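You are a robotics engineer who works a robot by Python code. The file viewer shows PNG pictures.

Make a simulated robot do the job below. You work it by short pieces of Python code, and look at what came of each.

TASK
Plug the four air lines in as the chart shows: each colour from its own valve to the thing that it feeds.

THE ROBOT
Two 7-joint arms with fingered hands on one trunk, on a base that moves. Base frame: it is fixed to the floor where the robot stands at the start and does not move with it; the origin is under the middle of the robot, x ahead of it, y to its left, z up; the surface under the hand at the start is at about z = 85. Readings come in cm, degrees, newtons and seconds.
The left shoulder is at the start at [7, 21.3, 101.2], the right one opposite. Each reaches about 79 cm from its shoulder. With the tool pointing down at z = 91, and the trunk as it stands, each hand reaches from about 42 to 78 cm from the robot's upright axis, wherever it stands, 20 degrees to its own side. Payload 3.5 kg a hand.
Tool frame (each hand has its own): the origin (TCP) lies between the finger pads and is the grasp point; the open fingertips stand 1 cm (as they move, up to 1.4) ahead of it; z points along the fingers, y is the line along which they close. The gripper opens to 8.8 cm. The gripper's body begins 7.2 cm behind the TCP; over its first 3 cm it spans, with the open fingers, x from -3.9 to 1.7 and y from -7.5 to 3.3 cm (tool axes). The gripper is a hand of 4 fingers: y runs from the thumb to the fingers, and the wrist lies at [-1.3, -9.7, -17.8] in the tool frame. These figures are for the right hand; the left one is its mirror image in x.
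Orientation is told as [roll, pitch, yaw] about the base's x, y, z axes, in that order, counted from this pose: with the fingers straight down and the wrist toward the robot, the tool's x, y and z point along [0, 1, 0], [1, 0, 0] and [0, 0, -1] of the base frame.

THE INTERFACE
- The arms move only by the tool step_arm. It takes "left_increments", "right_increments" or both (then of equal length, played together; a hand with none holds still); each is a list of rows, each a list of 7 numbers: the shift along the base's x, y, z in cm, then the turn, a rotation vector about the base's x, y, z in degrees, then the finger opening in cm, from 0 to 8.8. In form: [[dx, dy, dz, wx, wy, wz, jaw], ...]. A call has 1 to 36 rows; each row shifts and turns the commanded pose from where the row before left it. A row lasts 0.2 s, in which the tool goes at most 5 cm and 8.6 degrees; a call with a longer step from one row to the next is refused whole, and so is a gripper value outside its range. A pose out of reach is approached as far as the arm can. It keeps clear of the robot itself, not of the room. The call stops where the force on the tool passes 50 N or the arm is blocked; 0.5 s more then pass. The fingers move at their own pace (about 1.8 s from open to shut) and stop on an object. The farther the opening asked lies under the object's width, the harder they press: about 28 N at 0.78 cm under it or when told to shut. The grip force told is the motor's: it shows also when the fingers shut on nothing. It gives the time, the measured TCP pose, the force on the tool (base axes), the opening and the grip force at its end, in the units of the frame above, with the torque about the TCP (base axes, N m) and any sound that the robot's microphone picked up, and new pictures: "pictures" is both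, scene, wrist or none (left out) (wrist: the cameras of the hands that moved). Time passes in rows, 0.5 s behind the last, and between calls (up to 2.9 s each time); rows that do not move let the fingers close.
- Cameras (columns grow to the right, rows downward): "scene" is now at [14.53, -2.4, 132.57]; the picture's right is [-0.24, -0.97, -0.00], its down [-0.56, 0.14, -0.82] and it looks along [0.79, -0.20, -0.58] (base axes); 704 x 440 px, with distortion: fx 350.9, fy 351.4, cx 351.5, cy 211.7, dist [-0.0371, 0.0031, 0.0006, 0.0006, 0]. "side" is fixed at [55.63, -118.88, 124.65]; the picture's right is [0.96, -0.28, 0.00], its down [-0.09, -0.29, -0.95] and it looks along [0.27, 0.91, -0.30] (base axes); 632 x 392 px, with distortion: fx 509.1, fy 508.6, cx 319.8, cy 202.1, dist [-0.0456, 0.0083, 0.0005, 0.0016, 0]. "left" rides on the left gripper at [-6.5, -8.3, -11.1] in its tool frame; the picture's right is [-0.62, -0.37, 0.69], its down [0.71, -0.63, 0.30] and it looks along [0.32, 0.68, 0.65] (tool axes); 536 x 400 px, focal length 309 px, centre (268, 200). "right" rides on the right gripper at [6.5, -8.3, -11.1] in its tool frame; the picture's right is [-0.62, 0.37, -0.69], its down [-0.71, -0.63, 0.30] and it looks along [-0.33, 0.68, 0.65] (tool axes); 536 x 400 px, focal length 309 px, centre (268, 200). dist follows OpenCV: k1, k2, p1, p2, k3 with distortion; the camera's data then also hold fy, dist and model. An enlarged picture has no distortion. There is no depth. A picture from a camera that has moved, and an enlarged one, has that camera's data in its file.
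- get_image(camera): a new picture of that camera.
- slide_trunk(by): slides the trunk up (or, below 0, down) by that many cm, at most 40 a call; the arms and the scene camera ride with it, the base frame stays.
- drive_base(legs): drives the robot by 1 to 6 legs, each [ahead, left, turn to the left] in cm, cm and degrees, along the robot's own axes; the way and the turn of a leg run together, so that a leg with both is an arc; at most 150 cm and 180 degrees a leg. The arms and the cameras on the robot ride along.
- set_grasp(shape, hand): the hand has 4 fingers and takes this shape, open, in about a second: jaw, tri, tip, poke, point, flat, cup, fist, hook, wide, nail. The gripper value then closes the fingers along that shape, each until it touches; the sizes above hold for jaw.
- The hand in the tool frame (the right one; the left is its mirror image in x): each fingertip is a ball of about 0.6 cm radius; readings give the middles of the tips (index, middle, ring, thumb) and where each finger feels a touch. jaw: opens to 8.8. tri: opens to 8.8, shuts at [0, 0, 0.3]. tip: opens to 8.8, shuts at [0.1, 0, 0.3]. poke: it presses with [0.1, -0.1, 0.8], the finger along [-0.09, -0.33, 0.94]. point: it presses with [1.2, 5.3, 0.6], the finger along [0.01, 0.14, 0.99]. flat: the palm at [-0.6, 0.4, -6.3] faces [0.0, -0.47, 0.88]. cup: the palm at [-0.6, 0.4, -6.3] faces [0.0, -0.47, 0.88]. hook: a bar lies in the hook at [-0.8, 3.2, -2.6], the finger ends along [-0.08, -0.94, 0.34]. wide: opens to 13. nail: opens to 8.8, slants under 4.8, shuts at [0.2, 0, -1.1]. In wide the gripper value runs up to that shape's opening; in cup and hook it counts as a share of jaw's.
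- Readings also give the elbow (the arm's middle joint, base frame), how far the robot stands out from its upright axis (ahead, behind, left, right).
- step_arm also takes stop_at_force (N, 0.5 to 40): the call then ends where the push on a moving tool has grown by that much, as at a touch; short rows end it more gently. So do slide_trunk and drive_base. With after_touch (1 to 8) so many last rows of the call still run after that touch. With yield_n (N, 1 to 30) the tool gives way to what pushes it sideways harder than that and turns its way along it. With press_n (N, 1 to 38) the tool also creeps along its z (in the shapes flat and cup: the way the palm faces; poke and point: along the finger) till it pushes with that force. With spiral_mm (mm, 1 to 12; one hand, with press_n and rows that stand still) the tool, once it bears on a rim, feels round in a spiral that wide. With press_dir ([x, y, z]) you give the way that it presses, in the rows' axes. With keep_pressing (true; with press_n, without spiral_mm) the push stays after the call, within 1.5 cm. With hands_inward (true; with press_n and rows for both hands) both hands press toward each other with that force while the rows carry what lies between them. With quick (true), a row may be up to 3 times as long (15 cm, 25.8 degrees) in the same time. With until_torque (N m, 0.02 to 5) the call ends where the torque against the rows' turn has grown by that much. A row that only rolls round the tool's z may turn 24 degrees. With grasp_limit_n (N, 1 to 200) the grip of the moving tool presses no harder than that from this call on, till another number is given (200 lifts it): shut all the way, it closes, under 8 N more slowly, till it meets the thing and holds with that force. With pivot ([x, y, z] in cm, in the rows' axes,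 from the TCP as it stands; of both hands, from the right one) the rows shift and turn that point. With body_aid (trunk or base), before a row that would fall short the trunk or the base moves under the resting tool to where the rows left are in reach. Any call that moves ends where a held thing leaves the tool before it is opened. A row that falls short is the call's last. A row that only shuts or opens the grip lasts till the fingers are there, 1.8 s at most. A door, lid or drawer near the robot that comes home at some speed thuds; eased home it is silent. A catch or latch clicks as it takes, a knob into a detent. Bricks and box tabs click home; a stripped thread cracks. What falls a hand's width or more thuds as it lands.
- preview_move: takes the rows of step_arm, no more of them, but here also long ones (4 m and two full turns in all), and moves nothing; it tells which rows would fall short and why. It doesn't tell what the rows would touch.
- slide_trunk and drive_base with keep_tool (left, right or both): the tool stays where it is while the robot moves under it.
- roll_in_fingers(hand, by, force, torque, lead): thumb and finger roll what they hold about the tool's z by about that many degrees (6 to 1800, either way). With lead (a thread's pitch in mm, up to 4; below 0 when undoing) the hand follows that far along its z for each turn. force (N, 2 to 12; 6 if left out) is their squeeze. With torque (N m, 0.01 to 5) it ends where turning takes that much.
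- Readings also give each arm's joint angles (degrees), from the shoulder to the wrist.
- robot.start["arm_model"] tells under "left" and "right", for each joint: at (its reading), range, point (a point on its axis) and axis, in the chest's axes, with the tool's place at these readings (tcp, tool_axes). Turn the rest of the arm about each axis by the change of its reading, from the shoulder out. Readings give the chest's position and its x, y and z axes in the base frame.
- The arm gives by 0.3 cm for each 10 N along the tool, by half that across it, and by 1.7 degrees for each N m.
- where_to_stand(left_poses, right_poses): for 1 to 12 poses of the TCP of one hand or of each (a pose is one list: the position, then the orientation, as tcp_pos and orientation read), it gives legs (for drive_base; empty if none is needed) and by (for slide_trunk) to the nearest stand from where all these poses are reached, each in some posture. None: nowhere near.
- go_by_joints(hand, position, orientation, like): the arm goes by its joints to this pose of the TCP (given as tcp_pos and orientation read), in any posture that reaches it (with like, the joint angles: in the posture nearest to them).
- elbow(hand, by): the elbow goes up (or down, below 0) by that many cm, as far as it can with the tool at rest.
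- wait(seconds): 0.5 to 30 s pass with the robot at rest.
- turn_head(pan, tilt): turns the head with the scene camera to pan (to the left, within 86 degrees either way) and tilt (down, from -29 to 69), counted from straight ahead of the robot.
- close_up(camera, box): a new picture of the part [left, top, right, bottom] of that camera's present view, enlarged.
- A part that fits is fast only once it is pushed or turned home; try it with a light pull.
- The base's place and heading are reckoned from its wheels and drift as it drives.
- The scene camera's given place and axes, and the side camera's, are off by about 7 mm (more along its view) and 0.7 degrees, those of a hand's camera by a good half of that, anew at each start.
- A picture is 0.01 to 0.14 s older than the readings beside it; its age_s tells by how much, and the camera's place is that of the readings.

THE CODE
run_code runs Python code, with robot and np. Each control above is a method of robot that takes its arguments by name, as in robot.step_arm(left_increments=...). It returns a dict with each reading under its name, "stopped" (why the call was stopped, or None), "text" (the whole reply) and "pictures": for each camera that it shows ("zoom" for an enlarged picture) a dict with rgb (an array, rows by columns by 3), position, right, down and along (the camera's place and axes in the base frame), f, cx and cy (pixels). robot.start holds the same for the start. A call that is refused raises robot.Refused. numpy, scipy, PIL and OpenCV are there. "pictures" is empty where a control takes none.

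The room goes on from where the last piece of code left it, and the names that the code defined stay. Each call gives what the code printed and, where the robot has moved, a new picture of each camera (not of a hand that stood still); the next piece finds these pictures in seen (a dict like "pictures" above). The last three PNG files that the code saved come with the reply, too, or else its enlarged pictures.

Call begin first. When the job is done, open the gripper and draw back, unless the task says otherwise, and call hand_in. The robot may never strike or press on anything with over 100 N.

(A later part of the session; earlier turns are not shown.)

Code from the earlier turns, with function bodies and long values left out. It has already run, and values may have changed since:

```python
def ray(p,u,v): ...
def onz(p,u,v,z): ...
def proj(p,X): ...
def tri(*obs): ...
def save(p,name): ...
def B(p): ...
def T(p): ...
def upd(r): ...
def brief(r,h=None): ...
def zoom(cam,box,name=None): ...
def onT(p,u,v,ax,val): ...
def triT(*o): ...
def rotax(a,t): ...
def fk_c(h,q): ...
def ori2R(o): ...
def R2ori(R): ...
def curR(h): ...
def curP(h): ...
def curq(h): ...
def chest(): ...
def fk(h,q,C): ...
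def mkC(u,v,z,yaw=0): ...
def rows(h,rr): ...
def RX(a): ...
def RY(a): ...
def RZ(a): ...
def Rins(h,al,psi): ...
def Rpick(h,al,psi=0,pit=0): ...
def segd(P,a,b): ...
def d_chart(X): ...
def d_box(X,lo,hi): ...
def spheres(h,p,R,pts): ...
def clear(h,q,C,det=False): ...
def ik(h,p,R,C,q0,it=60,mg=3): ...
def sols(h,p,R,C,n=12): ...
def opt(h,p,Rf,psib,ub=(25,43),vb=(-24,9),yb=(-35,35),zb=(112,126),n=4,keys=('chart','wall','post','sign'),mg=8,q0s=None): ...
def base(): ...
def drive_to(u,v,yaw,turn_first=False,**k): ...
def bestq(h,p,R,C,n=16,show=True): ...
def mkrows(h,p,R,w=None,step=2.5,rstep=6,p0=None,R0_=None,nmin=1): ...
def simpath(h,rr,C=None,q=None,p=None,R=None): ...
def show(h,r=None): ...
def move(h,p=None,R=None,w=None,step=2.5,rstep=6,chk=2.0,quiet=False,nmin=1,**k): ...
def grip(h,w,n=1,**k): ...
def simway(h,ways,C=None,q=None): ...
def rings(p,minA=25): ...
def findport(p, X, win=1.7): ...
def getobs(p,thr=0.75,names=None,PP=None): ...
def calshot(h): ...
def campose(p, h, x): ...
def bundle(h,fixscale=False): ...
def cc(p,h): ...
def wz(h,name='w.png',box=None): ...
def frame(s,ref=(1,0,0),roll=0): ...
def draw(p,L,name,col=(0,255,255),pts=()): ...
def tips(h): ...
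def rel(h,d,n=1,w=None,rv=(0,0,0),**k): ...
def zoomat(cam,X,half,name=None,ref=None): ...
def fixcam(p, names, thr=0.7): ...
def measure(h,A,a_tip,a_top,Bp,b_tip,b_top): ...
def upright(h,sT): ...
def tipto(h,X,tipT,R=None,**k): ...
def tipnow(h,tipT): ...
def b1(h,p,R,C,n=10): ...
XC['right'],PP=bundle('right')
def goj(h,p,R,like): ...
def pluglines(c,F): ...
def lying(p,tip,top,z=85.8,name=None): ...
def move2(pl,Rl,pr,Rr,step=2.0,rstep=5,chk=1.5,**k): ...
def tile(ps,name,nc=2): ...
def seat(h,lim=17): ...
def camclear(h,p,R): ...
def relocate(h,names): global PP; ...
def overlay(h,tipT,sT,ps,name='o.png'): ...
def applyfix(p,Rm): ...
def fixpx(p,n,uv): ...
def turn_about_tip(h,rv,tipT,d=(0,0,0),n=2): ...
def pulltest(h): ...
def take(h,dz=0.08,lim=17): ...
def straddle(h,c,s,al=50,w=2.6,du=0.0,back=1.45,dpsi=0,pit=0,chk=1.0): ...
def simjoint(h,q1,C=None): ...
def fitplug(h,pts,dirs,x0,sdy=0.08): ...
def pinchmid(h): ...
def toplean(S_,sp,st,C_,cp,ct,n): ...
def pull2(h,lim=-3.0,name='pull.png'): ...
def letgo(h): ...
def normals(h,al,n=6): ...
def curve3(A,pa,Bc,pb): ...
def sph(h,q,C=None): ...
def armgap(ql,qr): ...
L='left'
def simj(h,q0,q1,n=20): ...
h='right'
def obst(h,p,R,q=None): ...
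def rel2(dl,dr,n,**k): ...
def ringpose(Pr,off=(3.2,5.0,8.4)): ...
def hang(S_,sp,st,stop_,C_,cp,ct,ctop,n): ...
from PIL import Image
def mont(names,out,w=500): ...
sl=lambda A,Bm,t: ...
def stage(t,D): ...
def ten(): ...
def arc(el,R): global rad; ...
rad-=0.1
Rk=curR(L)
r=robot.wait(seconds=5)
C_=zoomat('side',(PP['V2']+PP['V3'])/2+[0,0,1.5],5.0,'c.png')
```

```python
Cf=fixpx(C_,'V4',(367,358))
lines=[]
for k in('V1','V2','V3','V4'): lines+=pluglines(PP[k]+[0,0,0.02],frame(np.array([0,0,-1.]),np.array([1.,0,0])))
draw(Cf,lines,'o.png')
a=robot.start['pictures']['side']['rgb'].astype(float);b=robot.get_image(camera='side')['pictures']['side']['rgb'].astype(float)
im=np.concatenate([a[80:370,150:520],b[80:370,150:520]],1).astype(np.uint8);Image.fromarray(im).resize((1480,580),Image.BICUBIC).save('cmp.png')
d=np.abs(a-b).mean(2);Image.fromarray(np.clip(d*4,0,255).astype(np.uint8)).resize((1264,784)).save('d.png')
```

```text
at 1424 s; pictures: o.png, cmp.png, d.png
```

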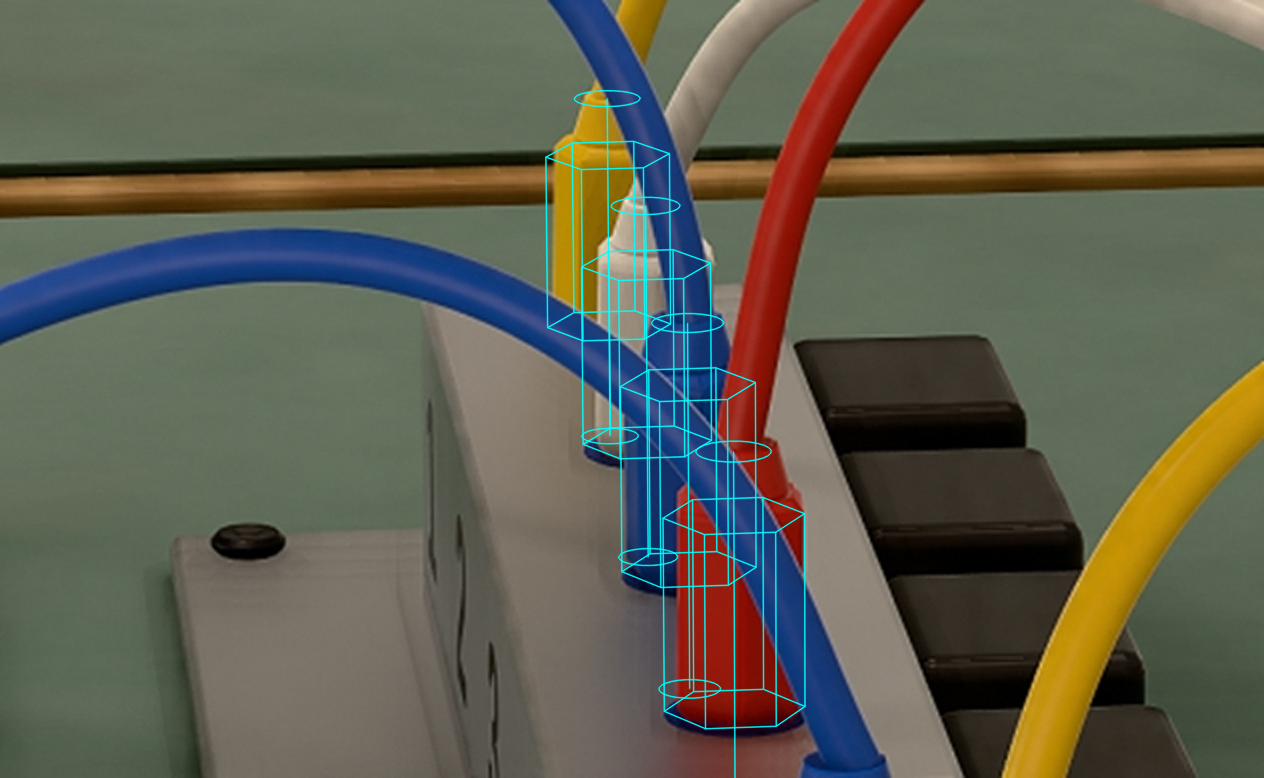

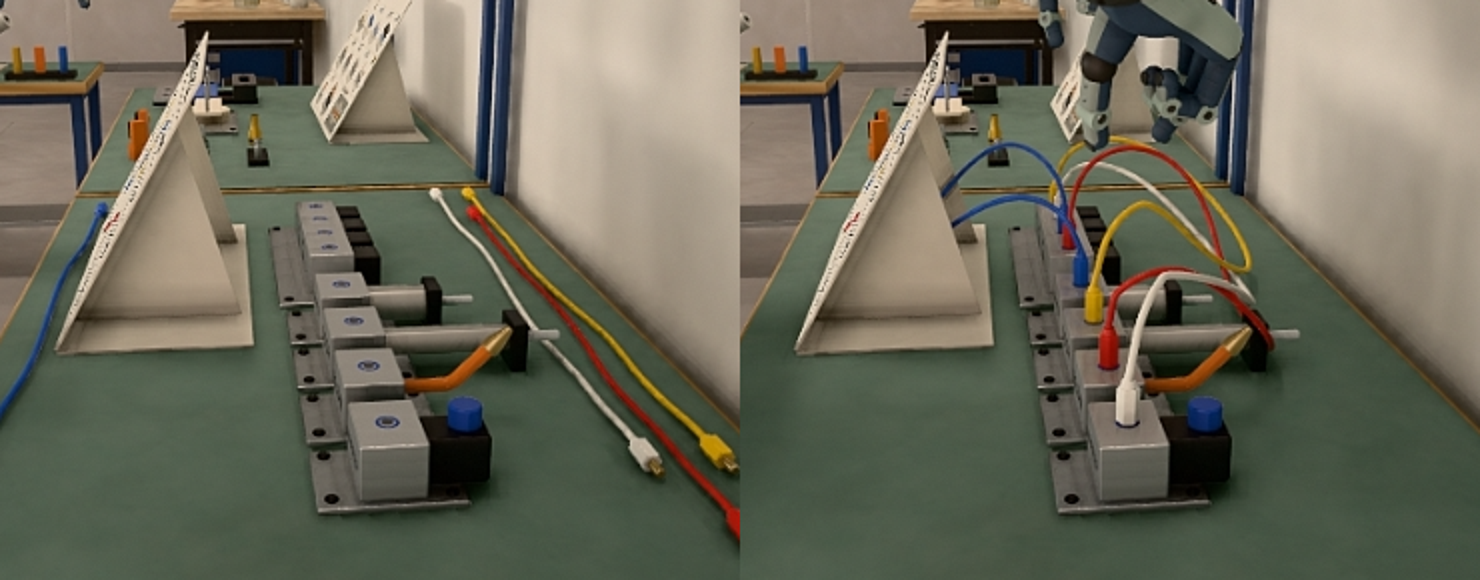

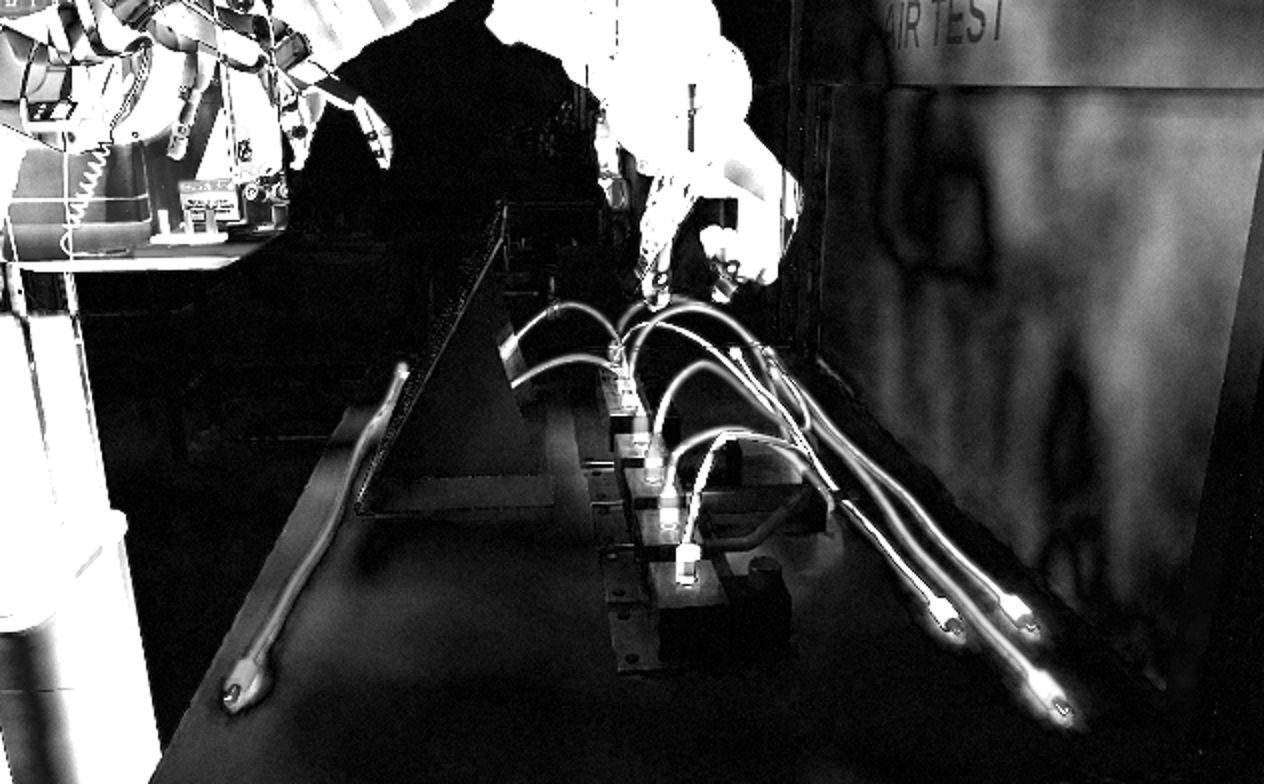

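```python
move(L,curP(L)+[0,-2,6],w=6.0,step=1.5,stop_at_force=4)
move(h,curP(h)+[0,4,7],Rins(h,15,10),w=6.0,step=1.5,rstep=4,stop_at_force=4)
C0=chest();print(C0,base())
for du in(0,-5,-10,-15,-20,-25,-30,-35):
    C=(C0[0]+np.array([du,0,0]),C0[1]);print(du,clear(L,curq(L),C,True)['chart'],clear(h,curq(h),C,True)['chart'])
```

```text
left p [ 84.09 -26.08 121.83] F [ 0.27 -0.36 -0.1 ] M [ 0.   -0.02  0.03] w 5.68 g 0.1 q [125.  28.  86. 115.  60.  -6. -24.] {}
  > left joints allow a turn about the tool's z of: [190.0, -80.0]
right p [ 83.91 -49.86 121.17] F [ 0.14 -0.79 -0.2 ] M [-0.02 -0.01 -0.03] w 5.97 g 0.0 q [165.  -1. -38. 124. -48. -17. -15.] {}
  > right joints allow a turn about the tool's z of: [30.0, -90.0]
(array([ 41.06, -23.13, 127.43]), array([[ 1.  ,  0.03,  0.  ],
       [-0.03,  1.  , -0.  ],
       [-0.  ,  0.  ,  1.  ]])) (np.float64(40.52190385907302), np.float64(-23.19854753289617), np.float64(-1.5999999999999996))
0 (16.3, 19) (34.7, 0)
-5 (14.7, 19) (36.2, 20)
-10 (14.4, 19) (35.4, 20)
-15 (14.6, 21) (35.3, 20)
-20 (16.0, 21) (35.7, 20)
-25 (18.5, 21) (36.9, 20)
-30 (21.8, 21) (38.6, 20)
-35 (25.5, 18) (40.8, 20)
at 1431 s; pictures: scene, right, left, side
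```

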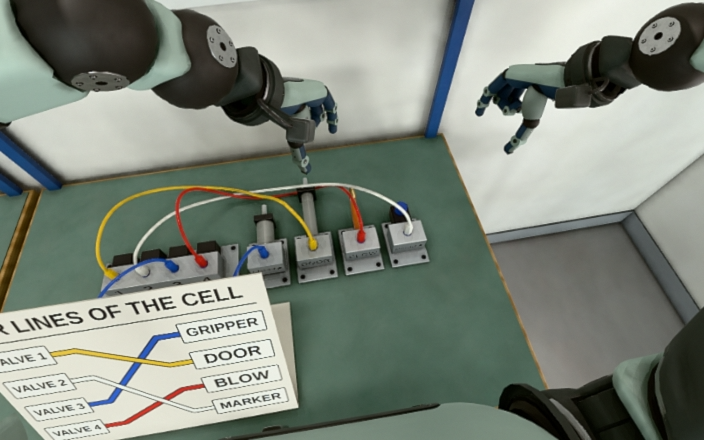

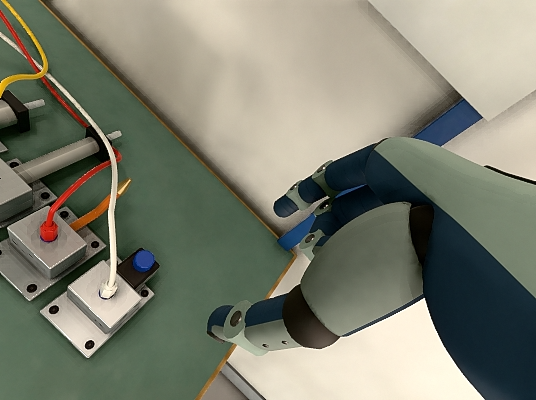

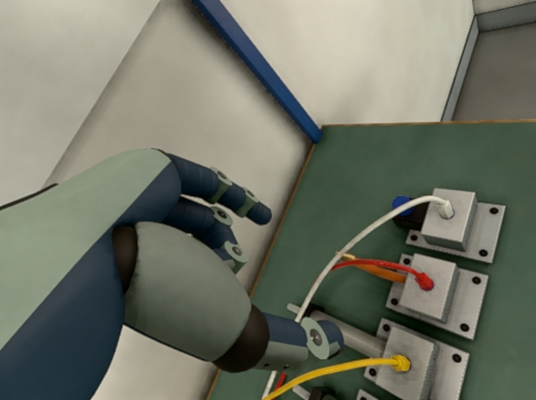

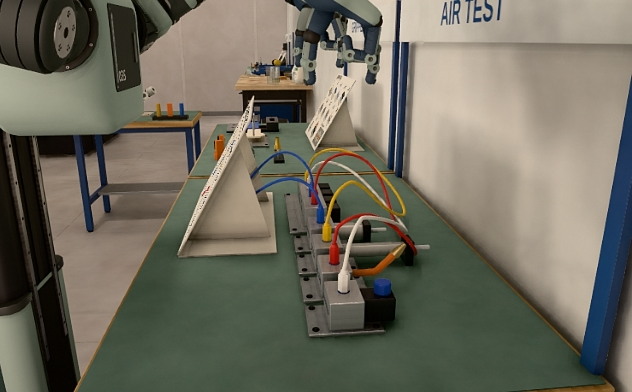

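```python
r=robot.drive_base(legs=[[-20,0,0]],stop_at_force=10);upd(r);print(r['stopped'],base())
r=robot.turn_head(pan=12,tilt=45);upd(r)
r=robot.wait(seconds=10);upd(r);print([l for l in r['text'].split('\n') if 'heard' in l])
C_=zoom('side',[240,135,450,345],'c.png');S_=zoom('scene',[150,140,600,420],'s.png')
C2=zoomat('side',(PP['D']+PP['B'])/2+[0,0,2],7.0,'c2.png')
```

```text
None (np.float64(20.48710494503084), np.float64(-22.69562360833676), np.float64(-1.5))
[]
at 1447 s; pictures: scene, right, left, side, c.png, s.png, c2.png
```

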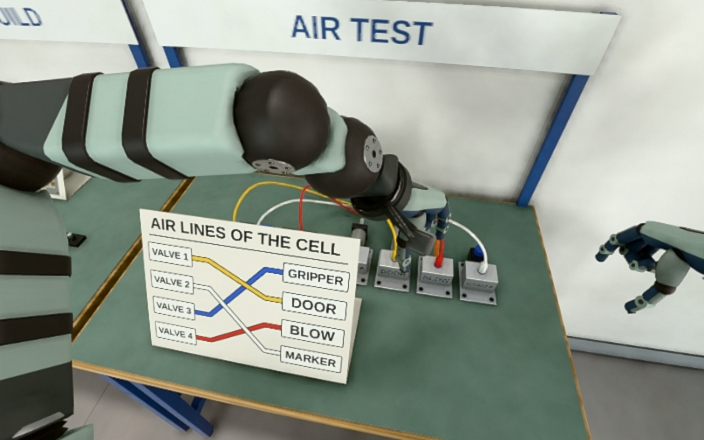

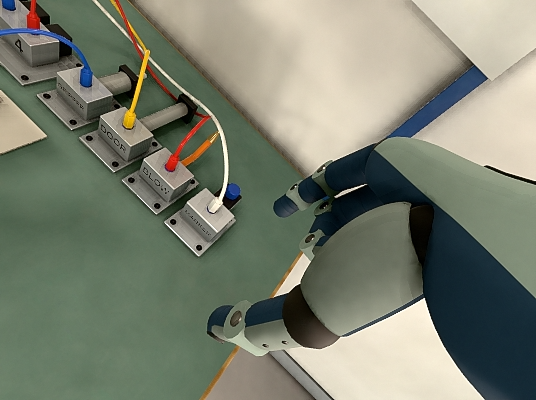

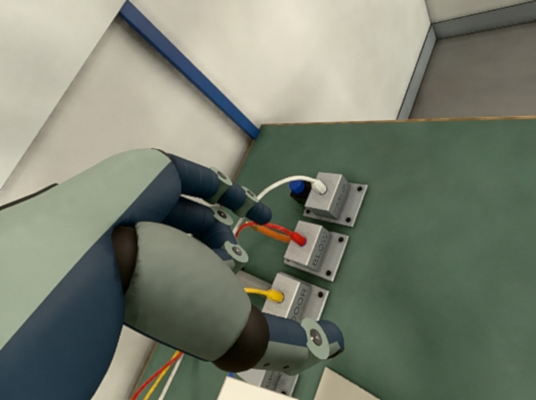

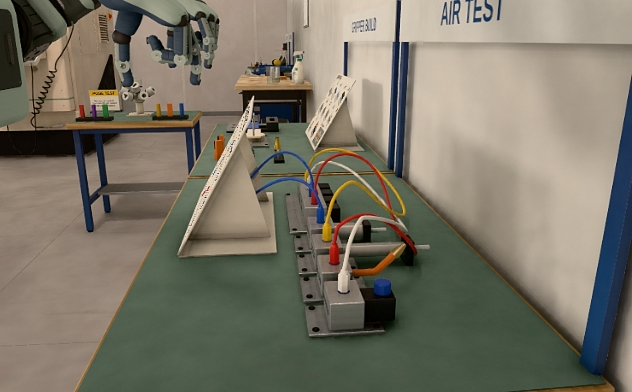

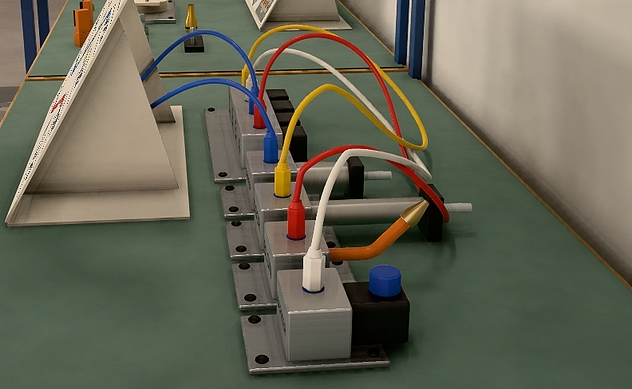

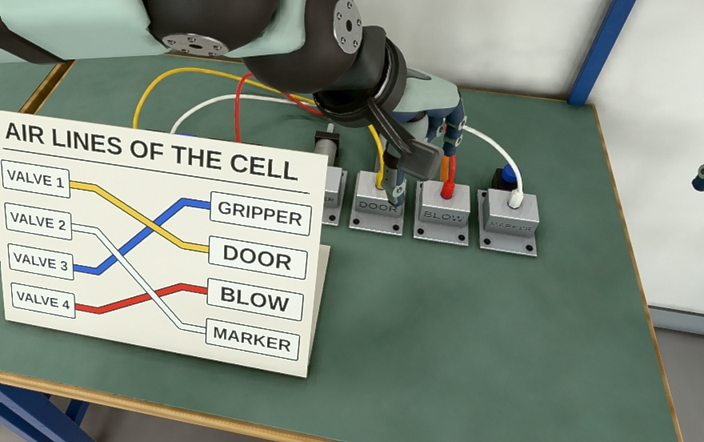

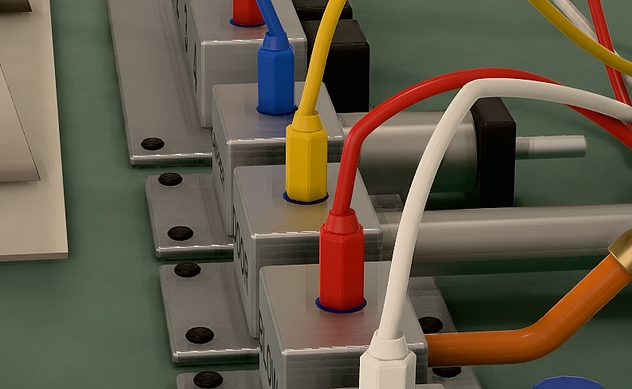

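Request:
hand_in()

```text
Handed in.
```

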